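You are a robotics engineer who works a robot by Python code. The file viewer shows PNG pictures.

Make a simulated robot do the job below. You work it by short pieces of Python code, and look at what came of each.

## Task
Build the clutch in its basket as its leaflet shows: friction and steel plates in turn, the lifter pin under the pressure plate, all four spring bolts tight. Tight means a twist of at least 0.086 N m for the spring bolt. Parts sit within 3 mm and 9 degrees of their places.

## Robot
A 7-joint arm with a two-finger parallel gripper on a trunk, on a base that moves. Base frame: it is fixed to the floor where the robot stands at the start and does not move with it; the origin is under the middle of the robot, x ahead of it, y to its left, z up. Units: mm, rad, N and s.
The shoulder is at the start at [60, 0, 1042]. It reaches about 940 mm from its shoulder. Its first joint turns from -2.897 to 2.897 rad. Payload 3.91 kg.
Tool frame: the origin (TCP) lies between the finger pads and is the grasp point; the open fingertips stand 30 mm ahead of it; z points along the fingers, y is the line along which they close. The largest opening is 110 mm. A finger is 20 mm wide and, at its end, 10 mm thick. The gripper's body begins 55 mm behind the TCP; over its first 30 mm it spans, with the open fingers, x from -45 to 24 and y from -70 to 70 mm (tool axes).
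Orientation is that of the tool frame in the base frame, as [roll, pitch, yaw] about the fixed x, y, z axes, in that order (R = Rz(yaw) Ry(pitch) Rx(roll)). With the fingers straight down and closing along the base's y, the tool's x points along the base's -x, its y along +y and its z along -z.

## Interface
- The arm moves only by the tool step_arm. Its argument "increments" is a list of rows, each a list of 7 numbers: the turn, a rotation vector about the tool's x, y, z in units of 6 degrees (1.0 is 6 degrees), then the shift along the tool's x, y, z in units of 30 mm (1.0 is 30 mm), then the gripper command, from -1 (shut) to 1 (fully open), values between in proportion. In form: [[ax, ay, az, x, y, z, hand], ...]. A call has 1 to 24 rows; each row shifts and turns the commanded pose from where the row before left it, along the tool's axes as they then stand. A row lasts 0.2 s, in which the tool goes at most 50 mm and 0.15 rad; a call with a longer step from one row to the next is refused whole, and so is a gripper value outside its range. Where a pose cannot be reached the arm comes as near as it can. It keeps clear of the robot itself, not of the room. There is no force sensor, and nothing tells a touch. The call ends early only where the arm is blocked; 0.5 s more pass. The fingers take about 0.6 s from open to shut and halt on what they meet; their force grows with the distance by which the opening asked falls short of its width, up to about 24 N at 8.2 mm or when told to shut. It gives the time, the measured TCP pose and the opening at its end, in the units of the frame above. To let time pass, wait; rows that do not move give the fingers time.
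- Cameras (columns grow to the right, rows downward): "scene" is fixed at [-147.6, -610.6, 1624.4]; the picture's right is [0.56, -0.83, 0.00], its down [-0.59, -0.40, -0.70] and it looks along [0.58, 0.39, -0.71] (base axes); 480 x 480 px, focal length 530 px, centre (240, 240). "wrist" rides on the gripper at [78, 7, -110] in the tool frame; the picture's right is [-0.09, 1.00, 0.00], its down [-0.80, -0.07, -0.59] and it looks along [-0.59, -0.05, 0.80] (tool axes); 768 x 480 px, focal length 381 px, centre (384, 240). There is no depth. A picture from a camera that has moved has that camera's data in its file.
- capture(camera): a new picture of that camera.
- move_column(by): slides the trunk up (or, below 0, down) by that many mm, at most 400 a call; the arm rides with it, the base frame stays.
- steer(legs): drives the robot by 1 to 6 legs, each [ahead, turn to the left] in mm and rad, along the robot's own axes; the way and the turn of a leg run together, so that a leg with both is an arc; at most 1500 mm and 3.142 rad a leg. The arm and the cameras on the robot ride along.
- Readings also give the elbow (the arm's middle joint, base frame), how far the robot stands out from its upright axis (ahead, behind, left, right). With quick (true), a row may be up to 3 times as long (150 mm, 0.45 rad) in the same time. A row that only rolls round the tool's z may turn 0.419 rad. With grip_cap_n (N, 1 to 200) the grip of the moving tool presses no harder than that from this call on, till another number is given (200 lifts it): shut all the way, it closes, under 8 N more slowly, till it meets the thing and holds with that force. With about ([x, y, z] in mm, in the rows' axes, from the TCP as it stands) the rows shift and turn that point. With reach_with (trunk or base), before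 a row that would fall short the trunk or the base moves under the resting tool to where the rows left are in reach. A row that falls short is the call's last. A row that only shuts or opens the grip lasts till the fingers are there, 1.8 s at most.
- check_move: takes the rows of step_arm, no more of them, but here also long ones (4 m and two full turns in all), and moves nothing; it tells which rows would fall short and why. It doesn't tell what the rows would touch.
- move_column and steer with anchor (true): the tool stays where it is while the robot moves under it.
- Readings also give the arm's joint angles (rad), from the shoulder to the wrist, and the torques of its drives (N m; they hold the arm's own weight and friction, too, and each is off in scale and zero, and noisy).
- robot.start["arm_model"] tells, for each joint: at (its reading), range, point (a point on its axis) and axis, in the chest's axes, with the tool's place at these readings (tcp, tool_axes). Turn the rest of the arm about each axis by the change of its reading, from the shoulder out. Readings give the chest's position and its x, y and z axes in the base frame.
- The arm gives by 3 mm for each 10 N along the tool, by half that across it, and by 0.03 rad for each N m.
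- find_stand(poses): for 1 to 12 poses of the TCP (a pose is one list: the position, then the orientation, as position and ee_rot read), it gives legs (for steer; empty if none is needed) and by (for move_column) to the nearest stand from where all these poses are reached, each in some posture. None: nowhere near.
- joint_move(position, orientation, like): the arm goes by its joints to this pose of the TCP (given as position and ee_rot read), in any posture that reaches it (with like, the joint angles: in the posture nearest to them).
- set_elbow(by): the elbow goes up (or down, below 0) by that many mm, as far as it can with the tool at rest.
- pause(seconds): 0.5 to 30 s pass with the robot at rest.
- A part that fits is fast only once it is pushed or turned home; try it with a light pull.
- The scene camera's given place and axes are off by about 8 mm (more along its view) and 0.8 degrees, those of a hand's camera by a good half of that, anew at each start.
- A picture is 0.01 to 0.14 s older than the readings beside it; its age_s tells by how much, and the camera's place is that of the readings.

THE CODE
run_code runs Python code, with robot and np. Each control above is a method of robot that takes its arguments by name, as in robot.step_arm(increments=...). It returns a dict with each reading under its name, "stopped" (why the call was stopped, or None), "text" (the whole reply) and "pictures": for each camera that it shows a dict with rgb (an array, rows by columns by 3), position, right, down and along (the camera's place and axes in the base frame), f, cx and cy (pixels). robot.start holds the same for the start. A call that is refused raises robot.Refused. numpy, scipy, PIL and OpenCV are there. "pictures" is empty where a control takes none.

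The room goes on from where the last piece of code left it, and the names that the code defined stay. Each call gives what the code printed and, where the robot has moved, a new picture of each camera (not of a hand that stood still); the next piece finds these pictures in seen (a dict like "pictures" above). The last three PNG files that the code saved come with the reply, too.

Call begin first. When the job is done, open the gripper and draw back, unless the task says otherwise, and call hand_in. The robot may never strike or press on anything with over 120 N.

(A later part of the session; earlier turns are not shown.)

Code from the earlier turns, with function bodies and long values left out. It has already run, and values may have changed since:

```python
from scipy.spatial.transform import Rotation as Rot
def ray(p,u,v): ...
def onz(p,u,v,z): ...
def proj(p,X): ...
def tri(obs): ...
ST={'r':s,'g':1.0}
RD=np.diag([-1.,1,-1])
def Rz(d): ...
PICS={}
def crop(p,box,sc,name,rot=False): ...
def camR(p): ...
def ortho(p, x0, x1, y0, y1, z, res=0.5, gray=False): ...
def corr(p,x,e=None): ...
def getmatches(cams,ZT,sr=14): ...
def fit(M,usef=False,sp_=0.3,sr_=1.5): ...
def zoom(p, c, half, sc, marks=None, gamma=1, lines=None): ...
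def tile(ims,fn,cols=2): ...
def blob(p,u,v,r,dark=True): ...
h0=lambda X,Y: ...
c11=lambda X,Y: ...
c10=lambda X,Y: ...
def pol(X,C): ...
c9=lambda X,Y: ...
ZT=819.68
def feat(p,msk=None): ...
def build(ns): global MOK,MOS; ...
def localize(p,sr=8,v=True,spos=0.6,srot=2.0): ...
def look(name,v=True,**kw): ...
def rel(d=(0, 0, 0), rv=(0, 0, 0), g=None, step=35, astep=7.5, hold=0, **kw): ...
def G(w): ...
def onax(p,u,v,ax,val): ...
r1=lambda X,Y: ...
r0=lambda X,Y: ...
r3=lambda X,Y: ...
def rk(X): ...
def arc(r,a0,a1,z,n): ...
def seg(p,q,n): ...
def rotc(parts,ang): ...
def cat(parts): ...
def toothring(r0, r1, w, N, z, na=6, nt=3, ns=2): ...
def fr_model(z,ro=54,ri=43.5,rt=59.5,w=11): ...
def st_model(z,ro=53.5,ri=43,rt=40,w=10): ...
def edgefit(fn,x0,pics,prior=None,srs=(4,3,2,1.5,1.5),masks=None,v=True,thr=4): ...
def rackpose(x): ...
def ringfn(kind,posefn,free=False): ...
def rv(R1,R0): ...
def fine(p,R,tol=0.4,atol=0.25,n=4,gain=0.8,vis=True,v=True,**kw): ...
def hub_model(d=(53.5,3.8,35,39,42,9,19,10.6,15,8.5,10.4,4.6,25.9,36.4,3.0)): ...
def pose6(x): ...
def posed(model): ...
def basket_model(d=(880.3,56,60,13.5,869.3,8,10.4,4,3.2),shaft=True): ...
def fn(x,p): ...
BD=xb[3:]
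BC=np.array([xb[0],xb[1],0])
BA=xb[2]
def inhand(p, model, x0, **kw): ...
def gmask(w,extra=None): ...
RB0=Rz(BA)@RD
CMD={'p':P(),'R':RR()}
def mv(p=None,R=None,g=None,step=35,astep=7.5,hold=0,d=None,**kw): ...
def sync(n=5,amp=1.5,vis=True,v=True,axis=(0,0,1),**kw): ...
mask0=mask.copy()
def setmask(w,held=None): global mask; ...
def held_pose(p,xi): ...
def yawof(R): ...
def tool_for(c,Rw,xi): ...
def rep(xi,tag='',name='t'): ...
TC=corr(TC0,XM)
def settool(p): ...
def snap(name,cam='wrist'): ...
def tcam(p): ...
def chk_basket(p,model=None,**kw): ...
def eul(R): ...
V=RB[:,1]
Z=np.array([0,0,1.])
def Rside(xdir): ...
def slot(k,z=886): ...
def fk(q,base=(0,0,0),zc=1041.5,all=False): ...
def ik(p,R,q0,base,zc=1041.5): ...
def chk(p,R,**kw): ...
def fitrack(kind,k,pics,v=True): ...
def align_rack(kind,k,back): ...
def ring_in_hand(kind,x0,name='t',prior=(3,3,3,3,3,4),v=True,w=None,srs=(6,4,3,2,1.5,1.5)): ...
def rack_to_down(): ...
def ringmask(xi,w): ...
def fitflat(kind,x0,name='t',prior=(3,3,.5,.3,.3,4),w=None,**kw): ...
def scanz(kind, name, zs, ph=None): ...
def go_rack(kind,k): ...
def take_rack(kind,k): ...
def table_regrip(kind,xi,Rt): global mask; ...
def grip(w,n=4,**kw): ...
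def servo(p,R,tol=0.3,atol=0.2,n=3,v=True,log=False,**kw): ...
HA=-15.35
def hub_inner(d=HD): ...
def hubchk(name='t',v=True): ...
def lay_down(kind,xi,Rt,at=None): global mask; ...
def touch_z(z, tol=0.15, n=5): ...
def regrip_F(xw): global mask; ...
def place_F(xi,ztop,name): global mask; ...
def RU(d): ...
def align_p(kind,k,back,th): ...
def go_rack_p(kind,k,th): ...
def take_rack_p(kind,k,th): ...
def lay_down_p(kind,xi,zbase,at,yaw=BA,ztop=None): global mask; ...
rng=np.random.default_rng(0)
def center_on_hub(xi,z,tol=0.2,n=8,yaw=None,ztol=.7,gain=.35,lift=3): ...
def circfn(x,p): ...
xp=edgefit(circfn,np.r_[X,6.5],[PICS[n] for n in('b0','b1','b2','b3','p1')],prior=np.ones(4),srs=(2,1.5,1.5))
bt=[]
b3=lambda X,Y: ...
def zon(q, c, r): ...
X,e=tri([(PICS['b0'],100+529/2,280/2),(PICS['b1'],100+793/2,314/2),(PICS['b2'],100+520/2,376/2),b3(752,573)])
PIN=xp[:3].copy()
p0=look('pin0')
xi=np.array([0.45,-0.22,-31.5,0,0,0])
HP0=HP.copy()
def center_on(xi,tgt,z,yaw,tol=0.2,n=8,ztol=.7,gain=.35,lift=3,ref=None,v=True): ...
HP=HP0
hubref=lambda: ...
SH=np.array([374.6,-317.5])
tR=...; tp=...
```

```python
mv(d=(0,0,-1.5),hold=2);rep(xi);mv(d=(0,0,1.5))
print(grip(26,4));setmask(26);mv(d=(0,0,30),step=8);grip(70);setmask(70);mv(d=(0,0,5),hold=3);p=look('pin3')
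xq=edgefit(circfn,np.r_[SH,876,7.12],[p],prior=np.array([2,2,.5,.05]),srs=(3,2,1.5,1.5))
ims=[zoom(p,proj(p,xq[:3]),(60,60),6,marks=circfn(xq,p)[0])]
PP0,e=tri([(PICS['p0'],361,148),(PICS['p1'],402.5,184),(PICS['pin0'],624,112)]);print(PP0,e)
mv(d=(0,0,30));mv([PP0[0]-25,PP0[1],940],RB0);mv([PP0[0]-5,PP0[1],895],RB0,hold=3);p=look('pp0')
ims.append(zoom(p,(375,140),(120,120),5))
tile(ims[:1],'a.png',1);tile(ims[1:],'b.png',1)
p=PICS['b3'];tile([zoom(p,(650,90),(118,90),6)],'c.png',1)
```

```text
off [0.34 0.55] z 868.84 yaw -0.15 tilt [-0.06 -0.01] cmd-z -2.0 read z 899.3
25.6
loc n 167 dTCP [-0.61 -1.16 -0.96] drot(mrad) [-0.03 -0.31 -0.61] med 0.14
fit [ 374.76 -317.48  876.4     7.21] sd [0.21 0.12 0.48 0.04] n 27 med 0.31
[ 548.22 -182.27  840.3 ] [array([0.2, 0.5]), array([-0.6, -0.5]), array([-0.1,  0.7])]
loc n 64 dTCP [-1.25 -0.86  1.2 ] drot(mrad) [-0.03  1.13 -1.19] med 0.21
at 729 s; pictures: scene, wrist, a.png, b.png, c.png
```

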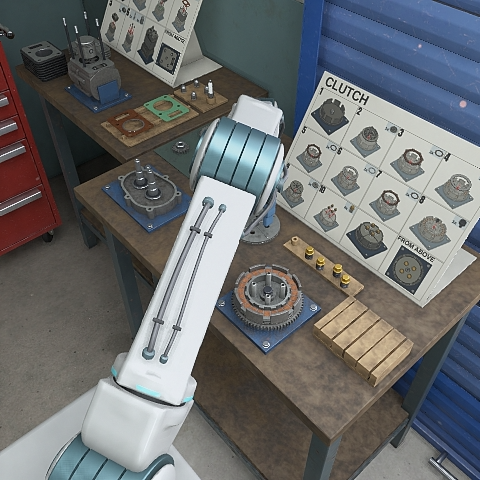

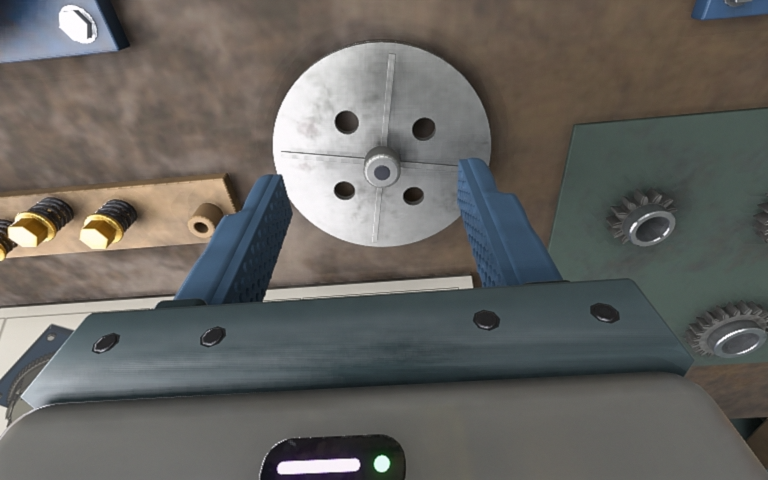

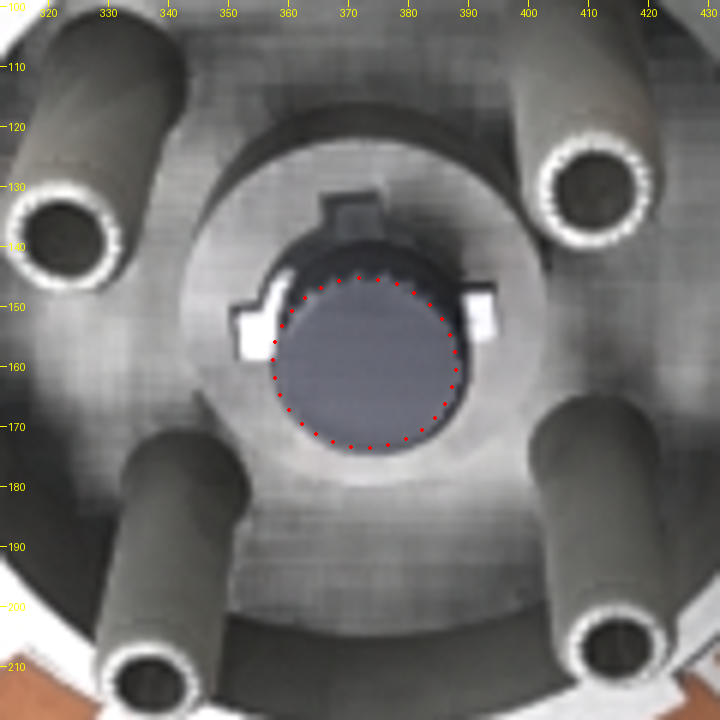

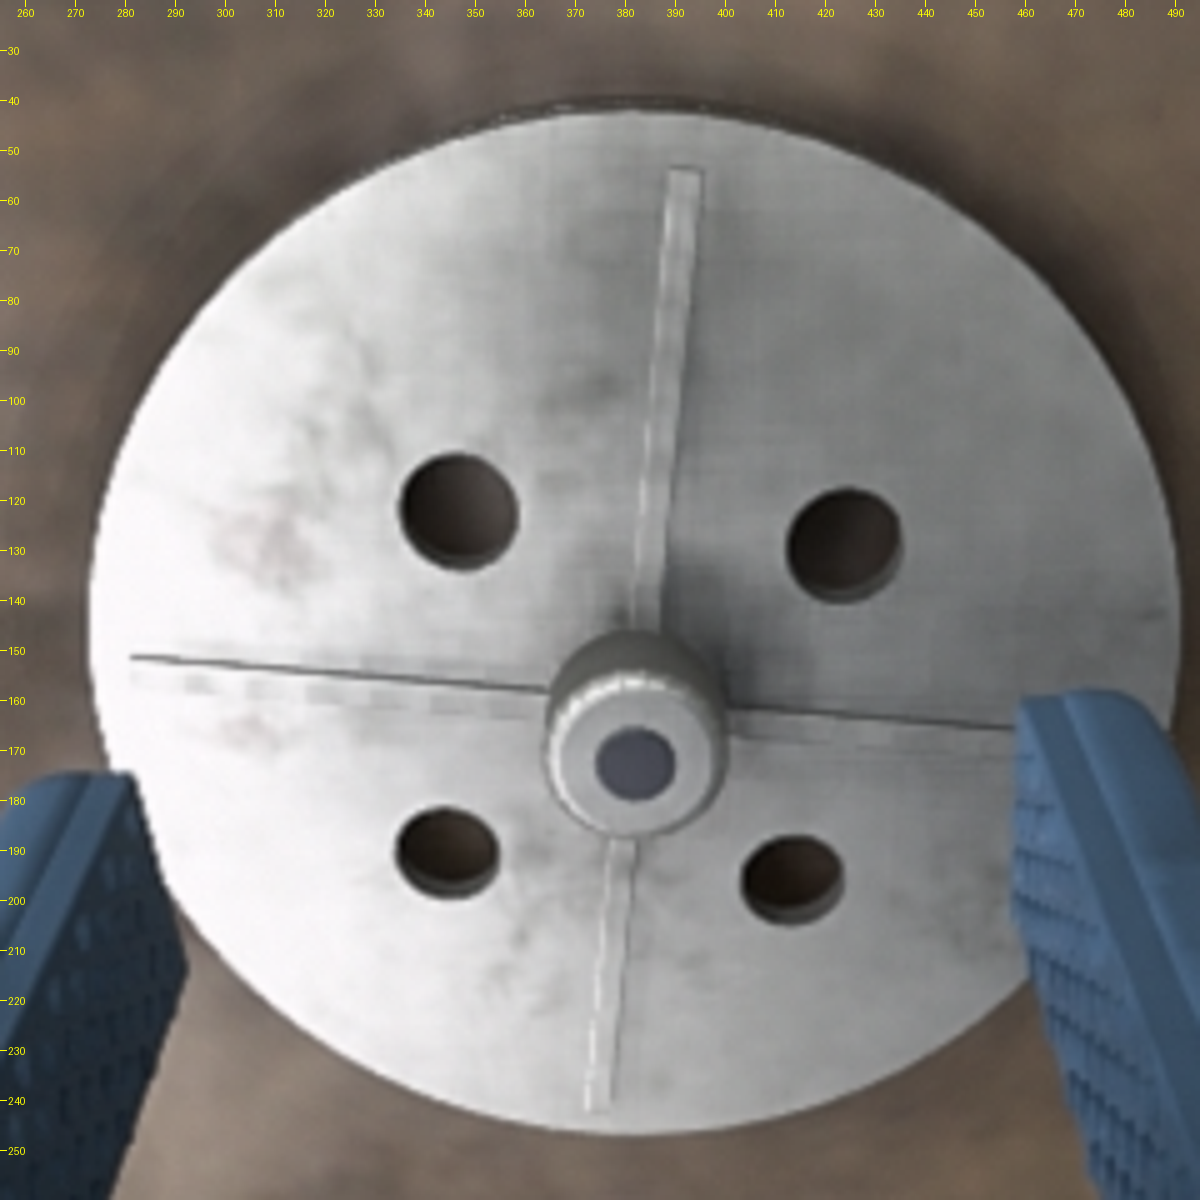

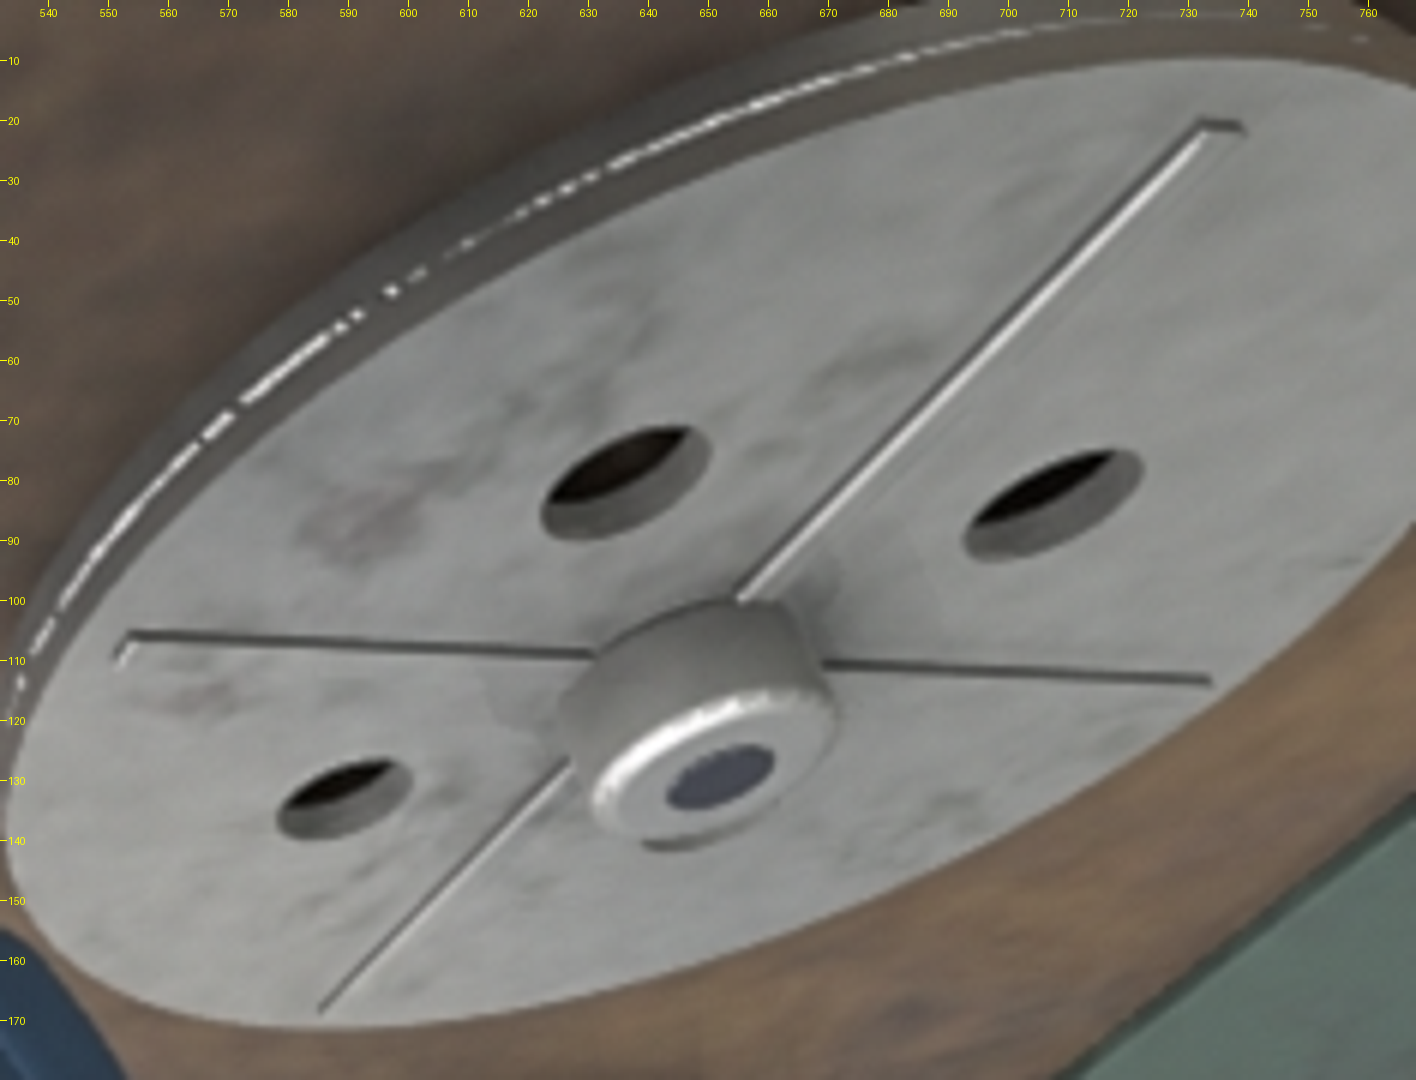

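```python
def pp_model(d):
    ro,zt,rp,rh,zk,rd=d
    parts=[arc(ro,0,360,zt,72),arc(rd,0,360,zk,12)]
    for k in range(4):
        a,b=arc(rh,0,360,zt,20);parts+=rotc([(a+[rp,0,0],b)],45+90*k)
    return cat(parts)
p=PICS['pp0'];h=[onz(p,*q,829) for q in[(347,122),(424,129),(413.5,196),(344.5,190.5)]];print([pol(a,PP0) for a in h])
def fn(x,p):
    X,T=pp_model(x[3:]);R=Rz(x[2]);return X@R.T+[x[0],x[1],ZT],T@R.T
a0=(pol(h[2],PP0)[1]-45)
xpp=edgefit(fn,np.r_[PP0[:2],a0,54,9.3,25.9,5.6,20.6,3.7],[PICS[n] for n in['pp0','p0','p1','pin0','b3','b0']],prior=np.ones(9)*2,srs=(4,3,2,1.5,1.5),masks=[mask0]*6)
PPM=pp_model(xpp[3:])
tile([zoom(PICS['pp0'],(380,143),(120,120),5,marks=fn(xpp,0)[0])],'a.png',1)
```

```text
[array([  25.66, -162.61,  829.  ]), array([ 26.56, 108.96, 829.  ]), array([ 26.04,  20.91, 829.  ]), array([ 25.09, -70.33, 829.  ])]
fit [ 548.76 -181.79  -25.63   54.02    8.63   25.93    5.61   20.89    3.87] sd [0.02 0.01 0.04 0.02 0.03 0.02 0.01 0.06 0.03] n 899 med 0.22
at 729 s; pictures: a.png
```

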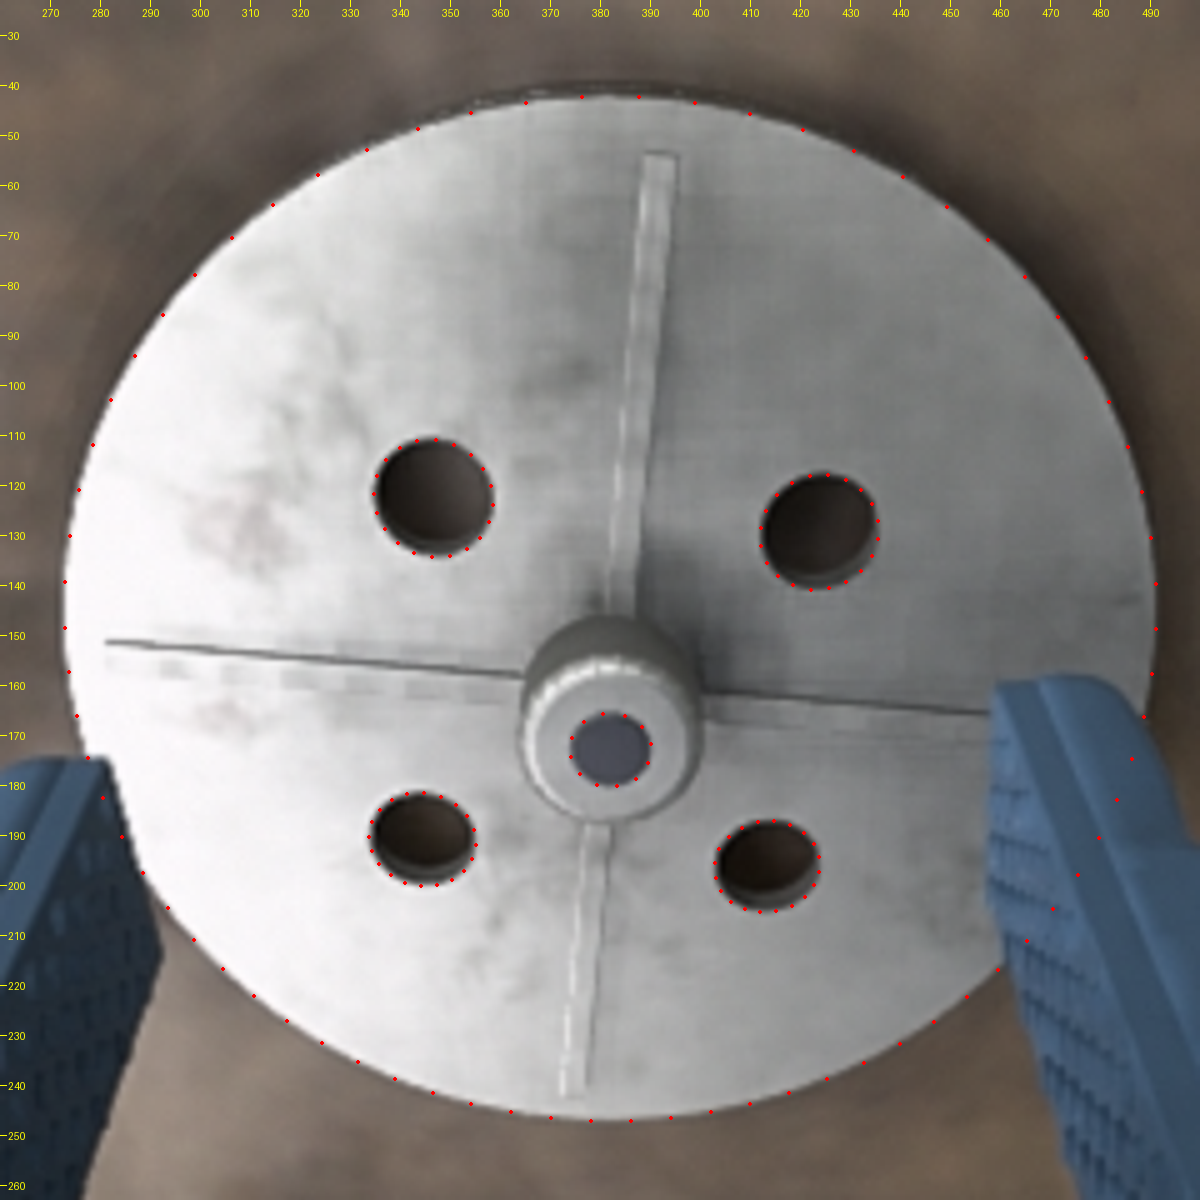

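```python
grip(32);setmask(32)
Rp=Rz(xpp[2])@RD;c=np.array([xpp[0],xpp[1],0])-Rz(xpp[2])@np.array([.35,-.18,0])
servo([c[0],c[1],876],Rp,tol=.5,atol=.25,n=3,step=10)
servo([c[0],c[1],861.3],Rp,tol=.45,atol=.25,n=4,step=5)
print(grip(22,3),grip(0,4))
snap('t');xi,q=inhand(PICS['t'],PPM,[0.3,0,-41.6,0,0,0],masks=[gmask(18)],prior=np.array([3,3,3,2,2,3]))
mv(d=(0,0,8),step=3);mv(d=(0,0,30),step=10,hold=2)
snap('t');xi,q=inhand(PICS['t'],PPM,xi,masks=[gmask(18)],prior=np.array([3,3,3,2,2,3]));print(ST['r']['grip_width'])
```

```text
servo 3 err [-0.31 -0.59 -0.08] [0.3  0.35 0.04]
servo 4 err [ 0.14 -0.65  0.15] [-0.2   0.05  0.07]
22.1 17.2
fit [ -0.19  -0.27 -41.46  -0.1    0.09   0.04] sd [0.04 0.03 0.07 0.1  0.11 0.1 ] n 116 med 0.22
fit [ -0.19  -0.29 -41.46  -0.14   0.06   0.09] sd [0.04 0.03 0.07 0.1  0.11 0.11] n 113 med 0.19
17.2
at 743 s; pictures: scene, wrist
```

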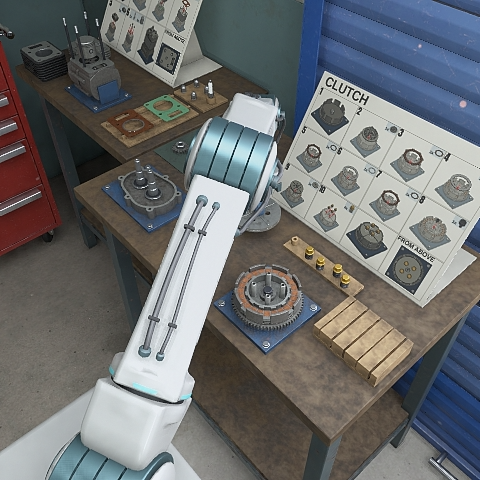

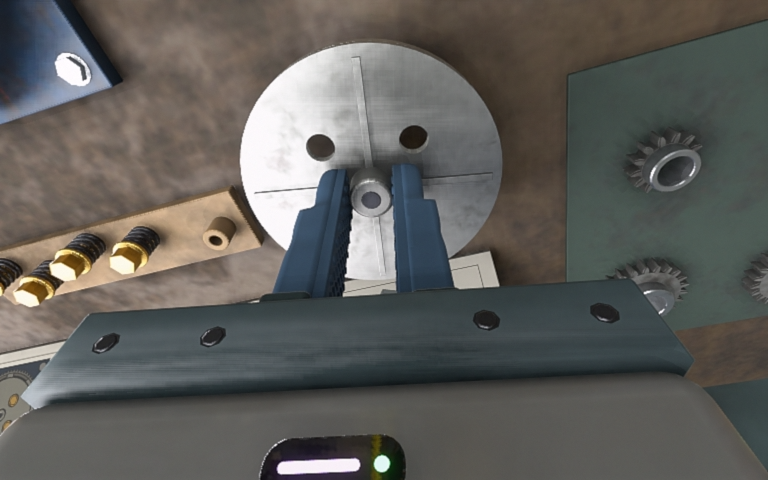

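```python
setmask(18,np.vstack([arc(57,0,360,41,24)[0],arc(57,0,360,32,24)[0]]))
mv(d=(0,0,60));tp,tR=tool_for([HP[0],HP[1],915],Rz(HA),xi);mv(tp,tR,step=25,hold=2)
snap('t');xi,q=inhand(PICS['t'],PPM,xi,masks=[gmask(18)],prior=np.array([3,3,3,2,2,3]))
HP2=np.array([374.48,-317.58])
ok=center_on(xi,HP2,890,HA,tol=.3,n=10)
for z in (887,884.5,882,879,876,873,871.5,870.5):
    tp,tR=tool_for([HP2[0],HP2[1],z],Rz(HA),xi);mv(tp,tR,step=2,hold=2);c,R=rep(xi,z)
    if c[2]-z>1.5: break
xi2,q=inhand(PICS['t'],PPM,xi,masks=[gmask(18)],prior=np.array([3,3,3,2,2,3]))
```

```text
fit [ -0.17  -0.3  -41.5   -0.16  -0.04   0.06] sd [0.05 0.03 0.08 0.1  0.12 0.11] n 115 med 0.21
0 err [ 0.72  0.4  -1.35] [-0.25 -0.25 -0.25] ref [0. 0.]
1 err [-0.16  0.75 -0.12] [ 0.15  0.06 -0.24] ref [0. 0.]
2 err [ 0.15  0.99 -0.11] [ 0.16  0.05 -0.24] ref [0. 0.]
3 err [-0.76  0.05 -0.13] [0.16 0.08 0.26] ref [0. 0.]
4 err [-0.08  0.63  0.18] [0.15 0.1  0.25] ref [0. 0.]
5 err [ 0.08 -0.4   0.28] [ 0.17  0.13 -0.22] ref [0. 0.]
6 err [-0.21  0.51  0.25] [ 0.18  0.13 -0.25] ref [0. 0.]
7 err [-0.42 -0.4   0.39] [0.12 0.07 0.26] ref [0. 0.]
8 err [ 0.35  0.02 -0.02] [0.2  0.07 0.27] ref [0. 0.]
9 err [-0.21  0.87  0.02] [ 0.13  0.1  -0.24] ref [0. 0.]
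887 off [ 0.3  -0.24] z 887.49 yaw -0.33 tilt [ 0.05 -0.16] cmd-z -0.5 read z 929.1
884.5 off [-0.26 -0.61] z 884.48 yaw -0.33 tilt [ 0.04 -0.17] cmd-z 0.0 read z 926.6
882 off [ 0.26 -0.32] z 882.04 yaw -0.33 tilt [ 0.12 -0.16] cmd-z -0.0 read z 923.8
879 off [ 0.14 -0.19] z 879.50 yaw -0.32 tilt [ 0.05 -0.17] cmd-z -0.5 read z 921.0
876 off [-0.28 -0.38] z 876.33 yaw -0.33 tilt [ 0.1  -0.12] cmd-z -0.3 read z 916.8
873 off [0.15 0.01] z 873.22 yaw -0.32 tilt [ 0.09 -0.1 ] cmd-z -0.2 read z 915.3
871.5 off [0.33 0.07] z 871.93 yaw -0.31 tilt [ 0.08 -0.13] cmd-z -0.4 read z 913.9
870.5 off [-0.2  -0.29] z 871.86 yaw -0.31 tilt [-0.05 -0.19] cmd-z -1.4 read z 913.9
fit [ -0.24  -0.29 -41.39  -0.14   0.03   0.06] sd [0.05 0.03 0.08 0.1  0.12 0.15] n 106 med 0.2
at 769 s; pictures: scene, wrist
```

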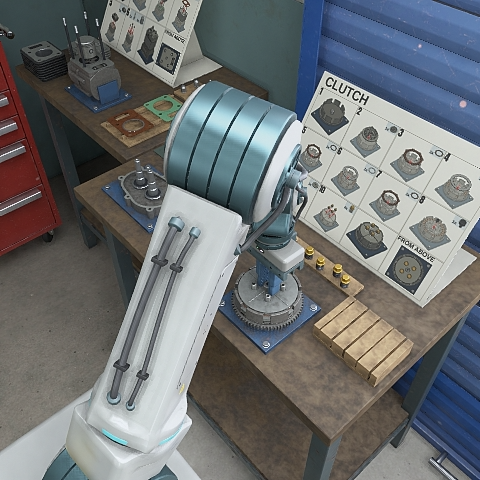

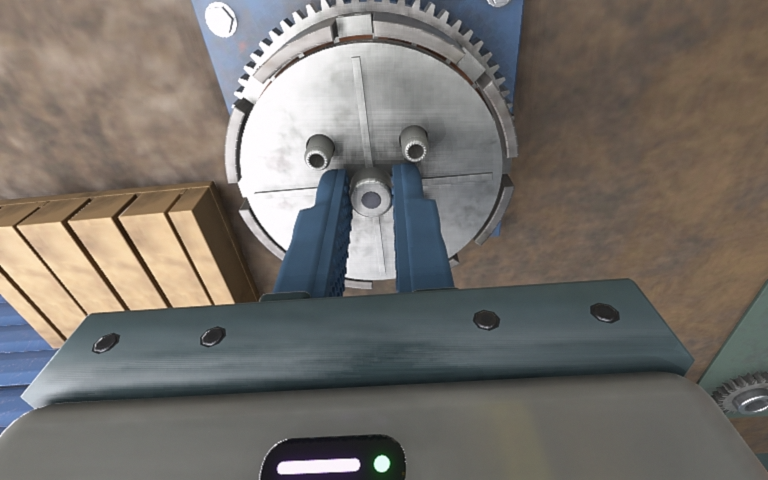

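```python
mv(d=(0,0,-1),hold=1);mv(d=(0,0,2))
print(grip(26,4));mv(d=(0,0,25),step=8);grip(100);setmask(100);mv(hold=2);look('q0')
mv(np.array([BC[0],BC[1],945])-Rz(BA-90)[:,0]*10,Rz(BA-90)@RD,hold=3);look('q1')
mv(np.array([BC[0],BC[1],945])-Rz(BA+60)[:,0]*10,Rz(BA+60)@RD,hold=3);look('q2')
def postsmodel(d):
    rp,zp,rh=d;parts=[]
    for k in range(4):
        a,b=arc(rh,0,360,zp,20);parts+=rotc([(a+[rp,0,0],b)],45+90*k)
    return cat(parts)
def fn(x,p):
    X,T=postsmodel(x[3:]);R=Rz(x[2]);return X@R.T+[x[0],x[1],0],T@R.T
xq=edgefit(fn,np.r_[HP,HA,25.9,892.2,2.72],[PICS[n] for n in('q0','q1','q2')],prior=np.ones(6),srs=(2,1.5,1.2))
POSTS=[np.r_[xq[:2],xq[4]]+Rz(xq[2]+45+90*k)@np.array([xq[3],0,0]) for k in range(4)];print(POSTS)
edgefit(posed(PPM),[HP[0],HP[1],871.9,0,0,HA],[PICS[n] for n in('q0','q1','q2')],prior=np.ones(6),srs=(2,1.5,1.2))
def hexm(af):
    a=af/2;s_=a*np.tan(np.pi/6);parts=[]
    for k in range(6): parts+=rotc([seg([a,-s_*.75,0],[a,s_*.75,0],5)],60*k)
    return cat(parts)
def hexfn(x,p):
    X,T=hexm(x[4]);R=Rz(x[3]);return X@R.T+x[:3],T@R.T
BOLT=[]
for X in bt:
    x=edgefit(hexfn,[X[0],X[1],854.3,BA,12],[PICS[n] for n in('b0','b1','b2','b3','pin0','pin2')],prior=np.array([1,1,1,10,.5]),srs=(2.5,2,1.5,1.2),masks=[mask0]*4+[gmask(28),gmask(15)]);BOLT.append(x)
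tile([zoom(PICS[n],proj(PICS[n],x[:3]),(30,30),6,marks=hexfn(x,0)[0]) for n in('b0','b1','b3') for x in BOLT],'a.png',4)
```

```text
26.0
loc n 170 dTCP [ 0.05  0.87 -0.23] drot(mrad) [0.14 0.36 0.2 ] med 0.14
loc n 46 dTCP [ 0.01 -0.65  0.93] drot(mrad) [-2.69  1.94 -0.39] med 0.16
loc n 26 dTCP [ 0.5  -0.4   0.61] drot(mrad) [-2.01 -1.52  1.64] med 0.22
fit [ 374.56 -317.67  -15.39   25.92  892.06    2.8 ] sd [0.02 0.02 0.05 0.02 0.05 0.01] n 243 med 0.2
[array([ 397.09, -304.86,  892.06]), array([ 361.75, -295.14,  892.06]), array([ 352.02, -330.48,  892.06]), array([ 387.36, -340.2 ,  892.06])]
fit [ 374.53 -317.62  871.84   -0.1    -0.04  -15.44] sd [0.02 0.02 0.04 0.07 0.06 0.06] n 433 med 0.22
fit [ 526.25 -325.04  854.13  -20.58   11.81] sd [0.04 0.04 0.06 0.8  0.04] n 166 med 0.2
fit [ 513.14 -356.42  854.12  -19.75   11.95] sd [0.03 0.05 0.07 0.72 0.04] n 177 med 0.2
fit [ 514.4  -392.86  854.38  -14.1    12.1 ] sd [0.04 0.07 0.08 0.83 0.04] n 154 med 0.24
fit [ 498.11 -417.19  854.14   -8.29   12.09] sd [0.04 0.1  0.1  0.9  0.05] n 110 med 0.22
at 782 s; pictures: scene, wrist, a.png
```

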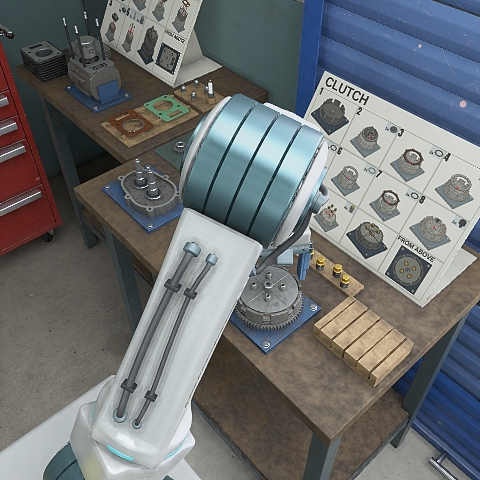

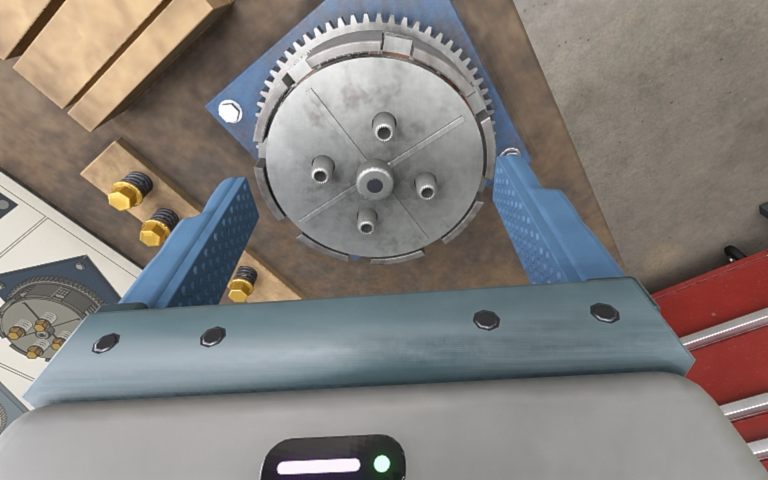

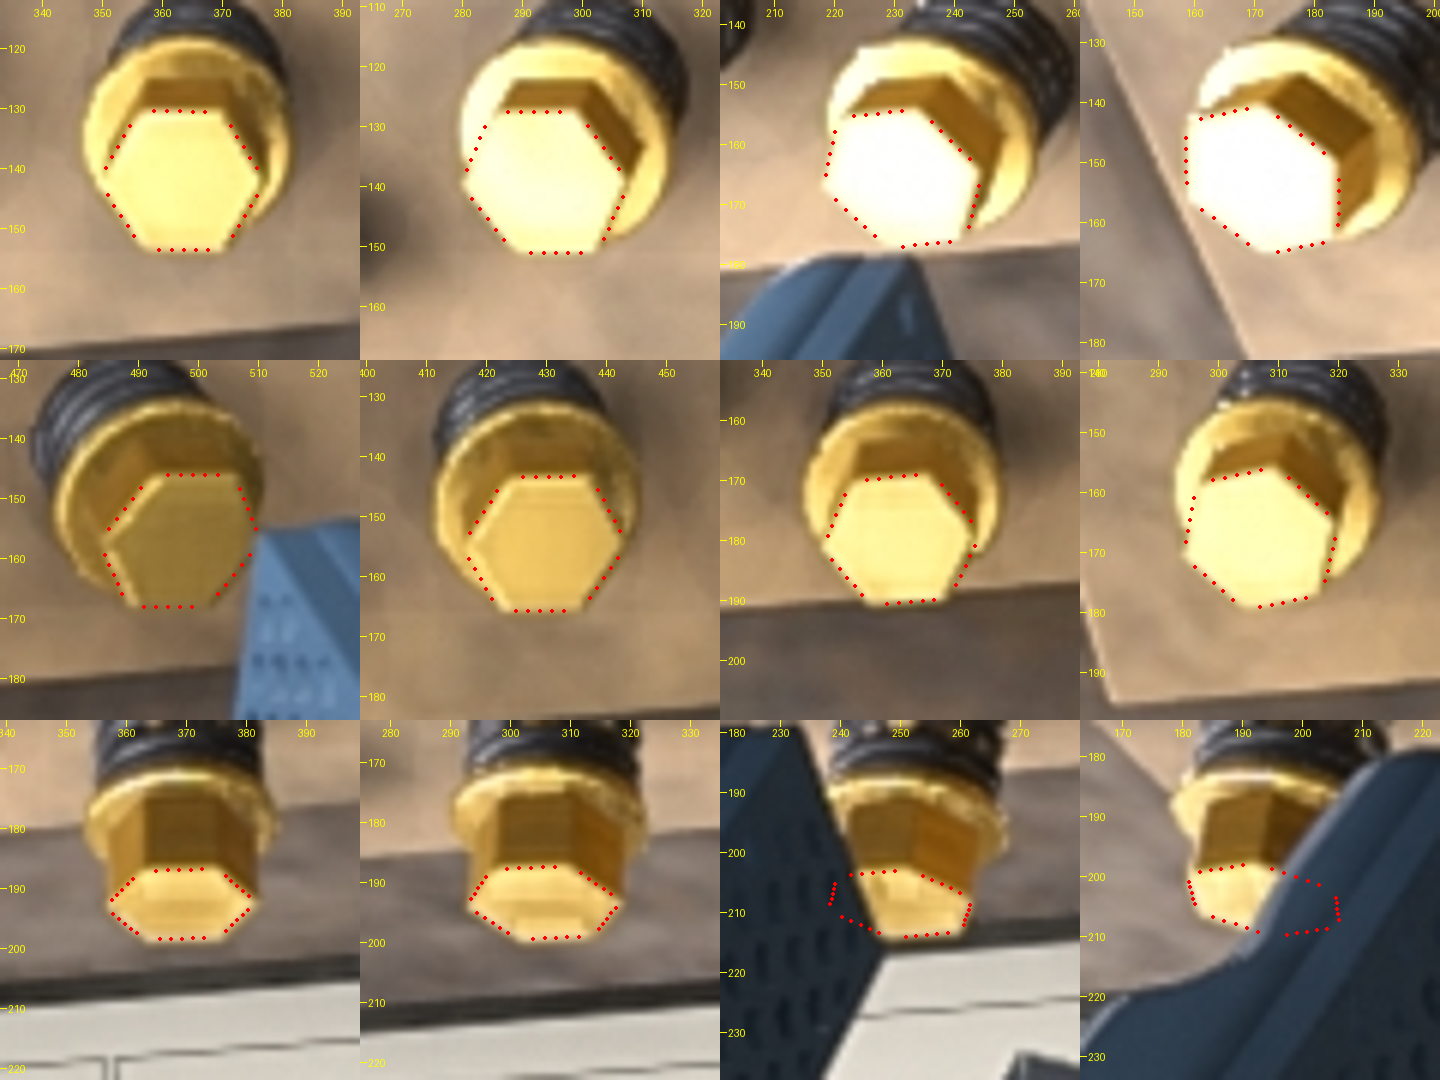

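```python
HEX=hexm(12.0)
def pick_bolt(i):
    x=BOLT[i];yaw=x[3]+30+(0 if i<2 else 60)
    R=Rz(yaw)@RD;c=np.array([x[0],x[1],0])-Rz(yaw)@np.array([.35,-.2,0])
    p=CMD['p'].copy();p[2]=max(p[2],960);mv(p);grip(20,2);setmask(20)
    mv([c[0],c[1],950],R);servo([c[0],c[1],892],R,tol=.6,atol=.3,n=2,step=15)
    x2=edgefit(hexfn,x,[PICS['t']],prior=np.array([1,1,.01,3,.01]),srs=(2,1.5,1.2));c[:2]+=(x2[:2]-x[:2])*.7
    servo([c[0],c[1],878.2],R,tol=.45,atol=.3,n=4,step=5)
    p0=PICS['t'];zi=x[2]-p0['tp'][2]
    print(grip(15,3),grip(0,4));p0=look('t',v=False);zi=x[2]-p0['tp'][2]
    mv(d=(0,0,5),step=2);mv(d=(0,0,25),step=6,hold=2);snap('t')
    xi,q=inhand(PICS['t'],HEX,[.35,-.2,zi,0,0,30],masks=[gmask(14.5)],prior=np.array([2,2,.05,.01,.01,1]),srs=(3,2,1.5,1.2))
    print(ST['r']['grip_width'])
    tile([zoom(q,(372,180),(40,50),8,marks=posed(HEX)(xi,0)[0])],'a.png',1)
    return xi
xi=pick_bolt(0)
```

```text
servo 2 err [-0.64  0.44 -0.26] [-0.27 -0.25  0.34]
fit [ 526.11 -325.23  854.13  -18.21   11.81] sd [0.07 0.07 0.01 1.61 0.01] n 34 med 0.21
servo 4 err [ 0.07 -0.22 -0.85] [ 0.1   0.14 -0.18]
15.1 11.1
fit [  0.42   0.03 -23.86  -0.    -0.    30.2 ] sd [0.07 0.11 0.05 0.01 0.01 0.94] n 28 med 0.18
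11.1
at 798 s; pictures: scene, wrist, a.png
```

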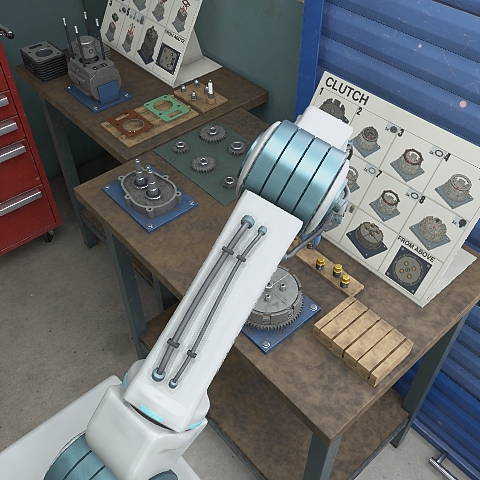

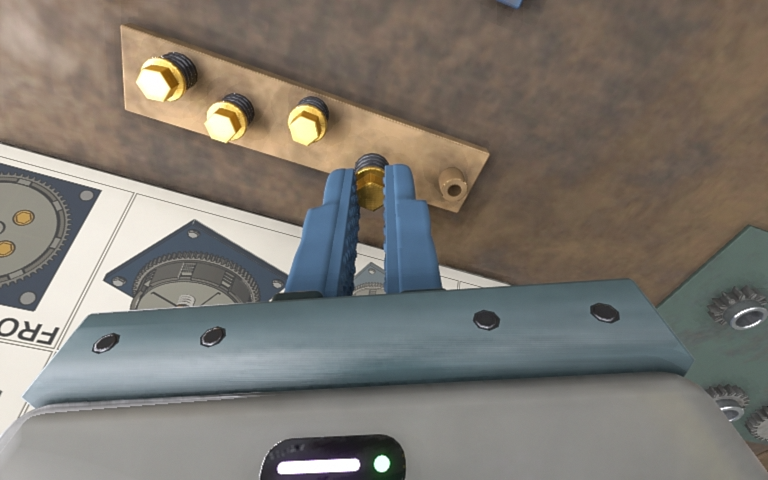

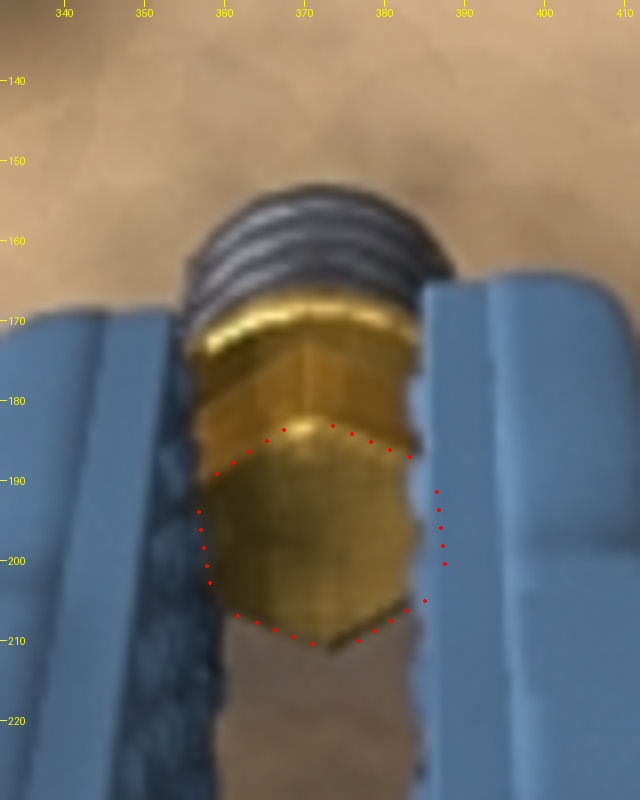

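```python
def Ryaw(y): return Rz(y)@RD
def turn_to(y0,y1,p=None,step=7.5):
    n=max(1,int(np.ceil(abs(y1-y0)/90)));p0=CMD['p'].copy();p=p0 if p is None else np.array(p,float)
    for k in range(1,n+1): mv(p0+(p-p0)*k/n,Ryaw(y0+(y1-y0)*k/n),astep=step)
BODY=np.vstack([arc(10,0,360,22,12)[0],arc(10,0,360,52,12)[0]])
RIM=cat([arc(xpp[3],0,360,xpp[4],72)]+[p_ for k in range(4) for p_ in rotc([(lambda ab:(ab[0]+[25.92,0,0],ab[1]))(arc(5.61,0,360,xpp[4],12))],45+90*k)][:0])
STAT=cat([(RIM[0]+[0,0,871.84],RIM[1]),basket_model(BD,False)])
def statfit(v=False): return edgefit(posed(STAT),[374.6,-317.55,0,0,0,BA],[PICS['t']],prior=np.array([2,2,.3,.01,.01,.3]),srs=(2,1.5,1.2),v=v)
statref=lambda: statfit()[:2]-[374.6,-317.55]
setmask(12,BODY)
xi=np.array([0.42,-0.1,-23.86,0,0,0])
mv(d=(0,0,50));y0=yawof(CMD['R']@RD)
K=0;T=POSTS[K]
mv([T[0],T[1],965]);turn_to(y0,150);print(ST['r']['joint angles'],ST['r']["joints allow a turn about the tool's z of"])
ok=center_on(xi,T,921,150,tol=.3,n=8,ref=statref)
def repb(T,tag='',xi_=None):
    p=look('t',v=False);c,R=held_pose(p,xi if xi_ is None else xi_);r=ST['r']
    print(tag,'off',c[:2]-T[:2],'top %.2f'%c[2],'yaw %.1f'%yawof(R),'tilt',np.degrees(R[:2,2]),'press %.1f'%(p['tp'][2]-CMD['p'][2]),'w',r['grip_width'],'q7',r['joint angles'][6],'t7',r['joint torques'][6]);return c,R
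for z in (918,916,914,912,910,908,906,904):
    tp,tR=tool_for([T[0],T[1],z],Rz(150),xi);mv(tp,tR,step=2,hold=2);c,R=repb(T,z)
    if c[2]-z>1.3: break
```

```text
[0.372, 0.667, 1.084, 1.899, -0.7, 1.012, -1.857] [6.283, -1.396]
0 err [ 0.77  0.06 -1.04] [ 0.09 -0.07 -0.03] ref [-0.29 -0.04]
1 err [-0.05  0.19 -0.35] [ 0.07 -0.09 -0.02] ref [-0.34 -0.02]
918 off [-0.09  0.22] top 918.21 yaw 150.0 tilt [-0.09 -0.07] press 0.2 w 11.1 q7 -1.819 t7 0.13
916 off [0.04 0.34] top 915.99 yaw 150.0 tilt [-0.06 -0.05] press -0.0 w 11.1 q7 -1.815 t7 0.2
914 off [-0.08  0.34] top 913.77 yaw 150.0 tilt [-0.09 -0.03] press -0.2 w 11.1 q7 -1.813 t7 0.17
912 off [-0.28  0.26] top 912.16 yaw 150.0 tilt [-0.03 -0.04] press 0.2 w 11.1 q7 -1.81 t7 0.13
910 off [-0.24  0.27] top 910.92 yaw 150.0 tilt [-0.05 -0.02] press 0.9 w 11.1 q7 -1.808 t7 0.09
908 off [-0.27  0.28] top 910.91 yaw 150.0 tilt [-0.09 -0.01] press 2.9 w 11.1 q7 -1.808 t7 0.1
at 814 s; pictures: scene, wrist
```

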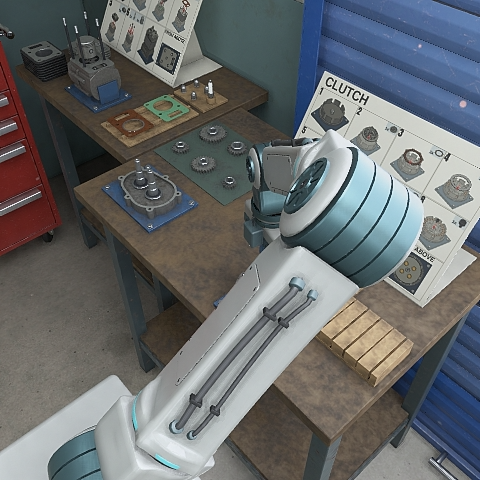

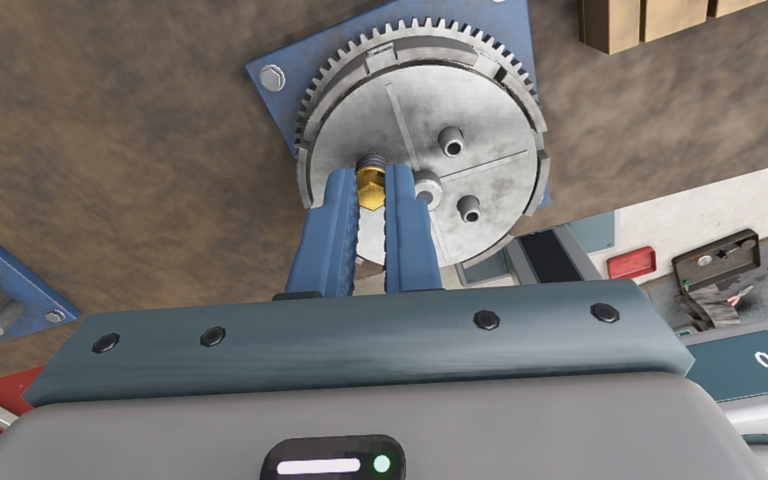

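```python
YAW=150
mv(d=(0,0,1.2))
for k in range(9):
    YAW-=30;mv(R=Ryaw(YAW),astep=7.5,hold=2);c,R=repb(T,YAW)
    pr=PICS['t']['tp'][2]-CMD['p'][2]
    if ST['r']['stopped'] or ST['r']['grip_width']>11.5: break
    if pr<1.3: mv(d=(0,0,pr-1.7))
xi2,q=inhand(PICS['t'],HEX,[.42,0,-23.86,0,0,30],masks=[gmask(14.5)],prior=np.array([.05,2,2,.01,.01,3]),srs=(3,2,1.5,1.2))
```

```text
120 off [-0.03  0.22] top 910.74 yaw 120.0 tilt [-0.06 -0.04] press 1.5 w 11.1 q7 -1.368 t7 0.22
90 off [0.5  0.32] top 910.45 yaw 90.0 tilt [ 0.05 -0.04] press 1.3 w 11.1 q7 -0.932 t7 0.14
60 off [0.59 0.59] top 910.45 yaw 60.1 tilt [0.1  0.16] press 1.7 w 11.1 q7 -0.478 t7 0.17
30 off [0.39 0.21] top 910.52 yaw 29.9 tilt [0.01 0.05] press 1.8 w 11.1 q7 -0.04 t7 0.12
0 off [0.52 0.16] top 910.41 yaw 0.1 tilt [0.03 0.06] press 1.7 w 11.1 q7 0.4 t7 0.13
-30 off [ 0.7  -0.09] top 910.32 yaw -30.0 tilt [-0.25  0.02] press 1.6 w 11.1 q7 0.852 t7 0.17
-60 off [ 0.77 -0.41] top 910.18 yaw -60.2 tilt [-0.11  0.12] press 1.4 w 11.1 q7 1.325 t7 0.18
-90 off [ 0.62 -0.25] top 909.79 yaw -89.9 tilt [-0.12  0.41] press 1.0 w 11.1 q7 1.772 t7 0.18
-120 off [ 0.4  -0.29] top 910.21 yaw -120.3 tilt [-0.14  0.24] press 2.1 w 11.1 q7 2.227 t7 0.22
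fit [  0.43  -0.1  -23.27  -0.     0.    29.82] sd [0.05 0.1  0.14 0.01 0.01 1.63] n 22 med 0.1
at 827 s; pictures: scene, wrist
```

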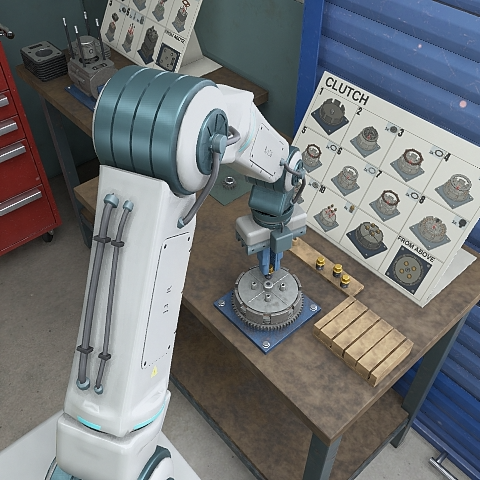

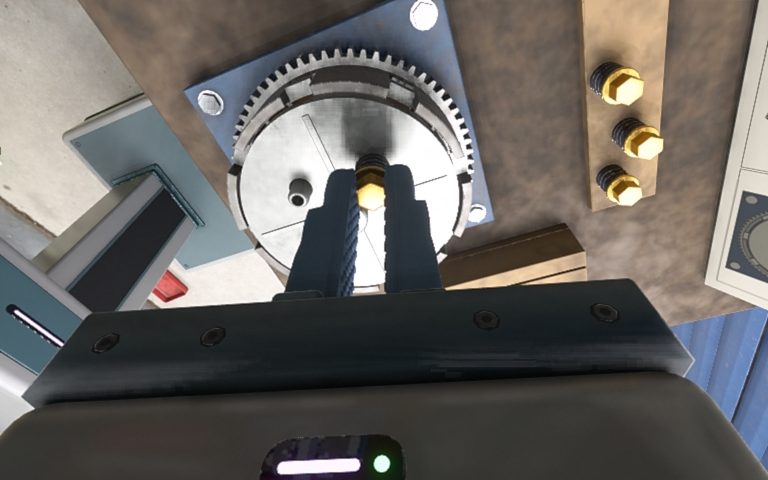

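```python
def hexhand(x0=None,v=True):
    x,q=inhand(PICS['t'],HEX,[.42,-.1,-23.5,0,0,30] if x0 is None else x0,masks=[gmask(14.5)],prior=np.array([.02,2,2,.01,.01,3]),srs=(3,2,1.5,1.2),v=v);return x
for dz in (2,1.5,1.5):
    mv(d=(0,0,dz),hold=3,step=1);repb(T,dz);hexhand()
tile([zoom(PICS['t'],(372,180),(40,50),8,gamma=.6)],'a.png',1)
```

```text
2 off [ 0.06 -0.42] top 910.17 yaw -120.2 tilt [-0.09  0.24] press 0.1 w 11.1 q7 2.224 t7 0.07
fit [  0.42  -0.2  -23.32  -0.     0.    30.27] sd [0.02 0.1  0.11 0.01 0.01 1.63] n 22 med 0.07
1.5 off [ 0.03 -0.38] top 910.18 yaw -120.2 tilt [-0.02  0.29] press -1.4 w 11.1 q7 2.225 t7 0.15
fit [  0.42  -0.15 -23.26  -0.     0.    29.09] sd [0.02 0.1  0.11 0.01 0.01 1.63] n 21 med 0.1
1.5 off [ 0.1  -0.38] top 911.18 yaw -120.1 tilt [-0.1   0.28] press -1.9 w 11.1 q7 2.224 t7 0.16
fit [  0.42  -0.21 -23.29  -0.     0.    30.42] sd [0.02 0.1  0.11 0.01 0.01 1.58] n 22 med 0.06
at 830 s; pictures: scene, wrist, a.png
```

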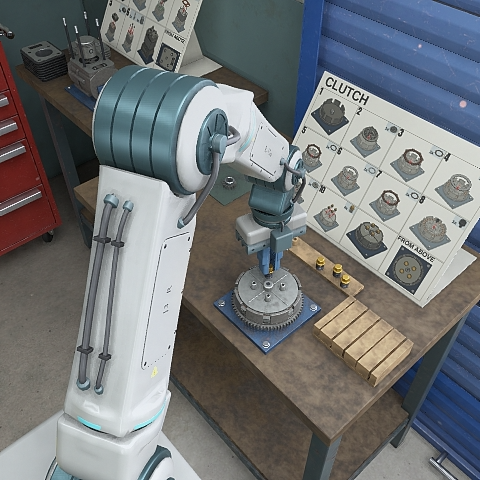

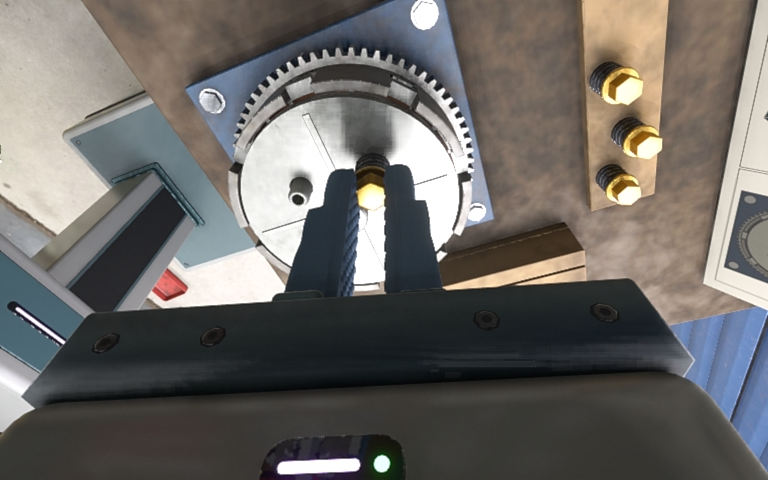

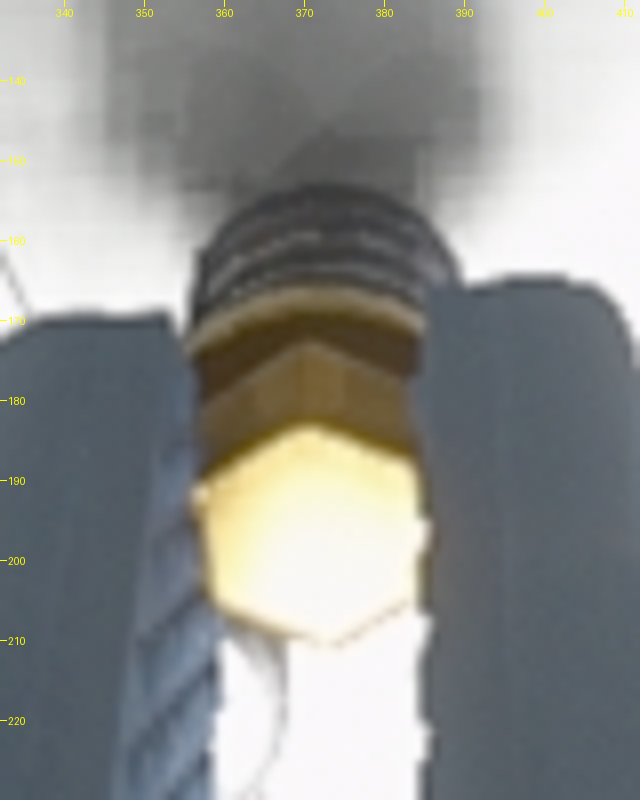

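```python
for dz in (1,1):
    mv(d=(0,0,dz),hold=3,step=1);repb(T,dz);hexhand();print(ST['r']['joint torques'])
```

```text
1 off [ 0.08 -0.4 ] top 912.65 yaw -120.2 tilt [0.06 0.29] press -1.4 w 11.1 q7 2.225 t7 0.14
fit [  0.42  -0.15 -23.21  -0.     0.    29.69] sd [0.02 0.1  0.11 0.01 0.01 1.63] n 21 med 0.05
[-0.39, -19.66, 0.33, -8.76, 0.16, -0.21, 0.14]
1 off [-0.08 -0.49] top 913.49 yaw -120.1 tilt [-0.01  0.33] press -1.6 w 11.1 q7 2.225 t7 0.13
fit [  0.42  -0.19 -23.23  -0.     0.    30.18] sd [0.02 0.1  0.11 0.01 0.01 1.6 ] n 22 med 0.07
[-0.87, -19.78, 0.69, -8.79, 0.16, -0.31, 0.13]
at 832 s; pictures: scene, wrist
```

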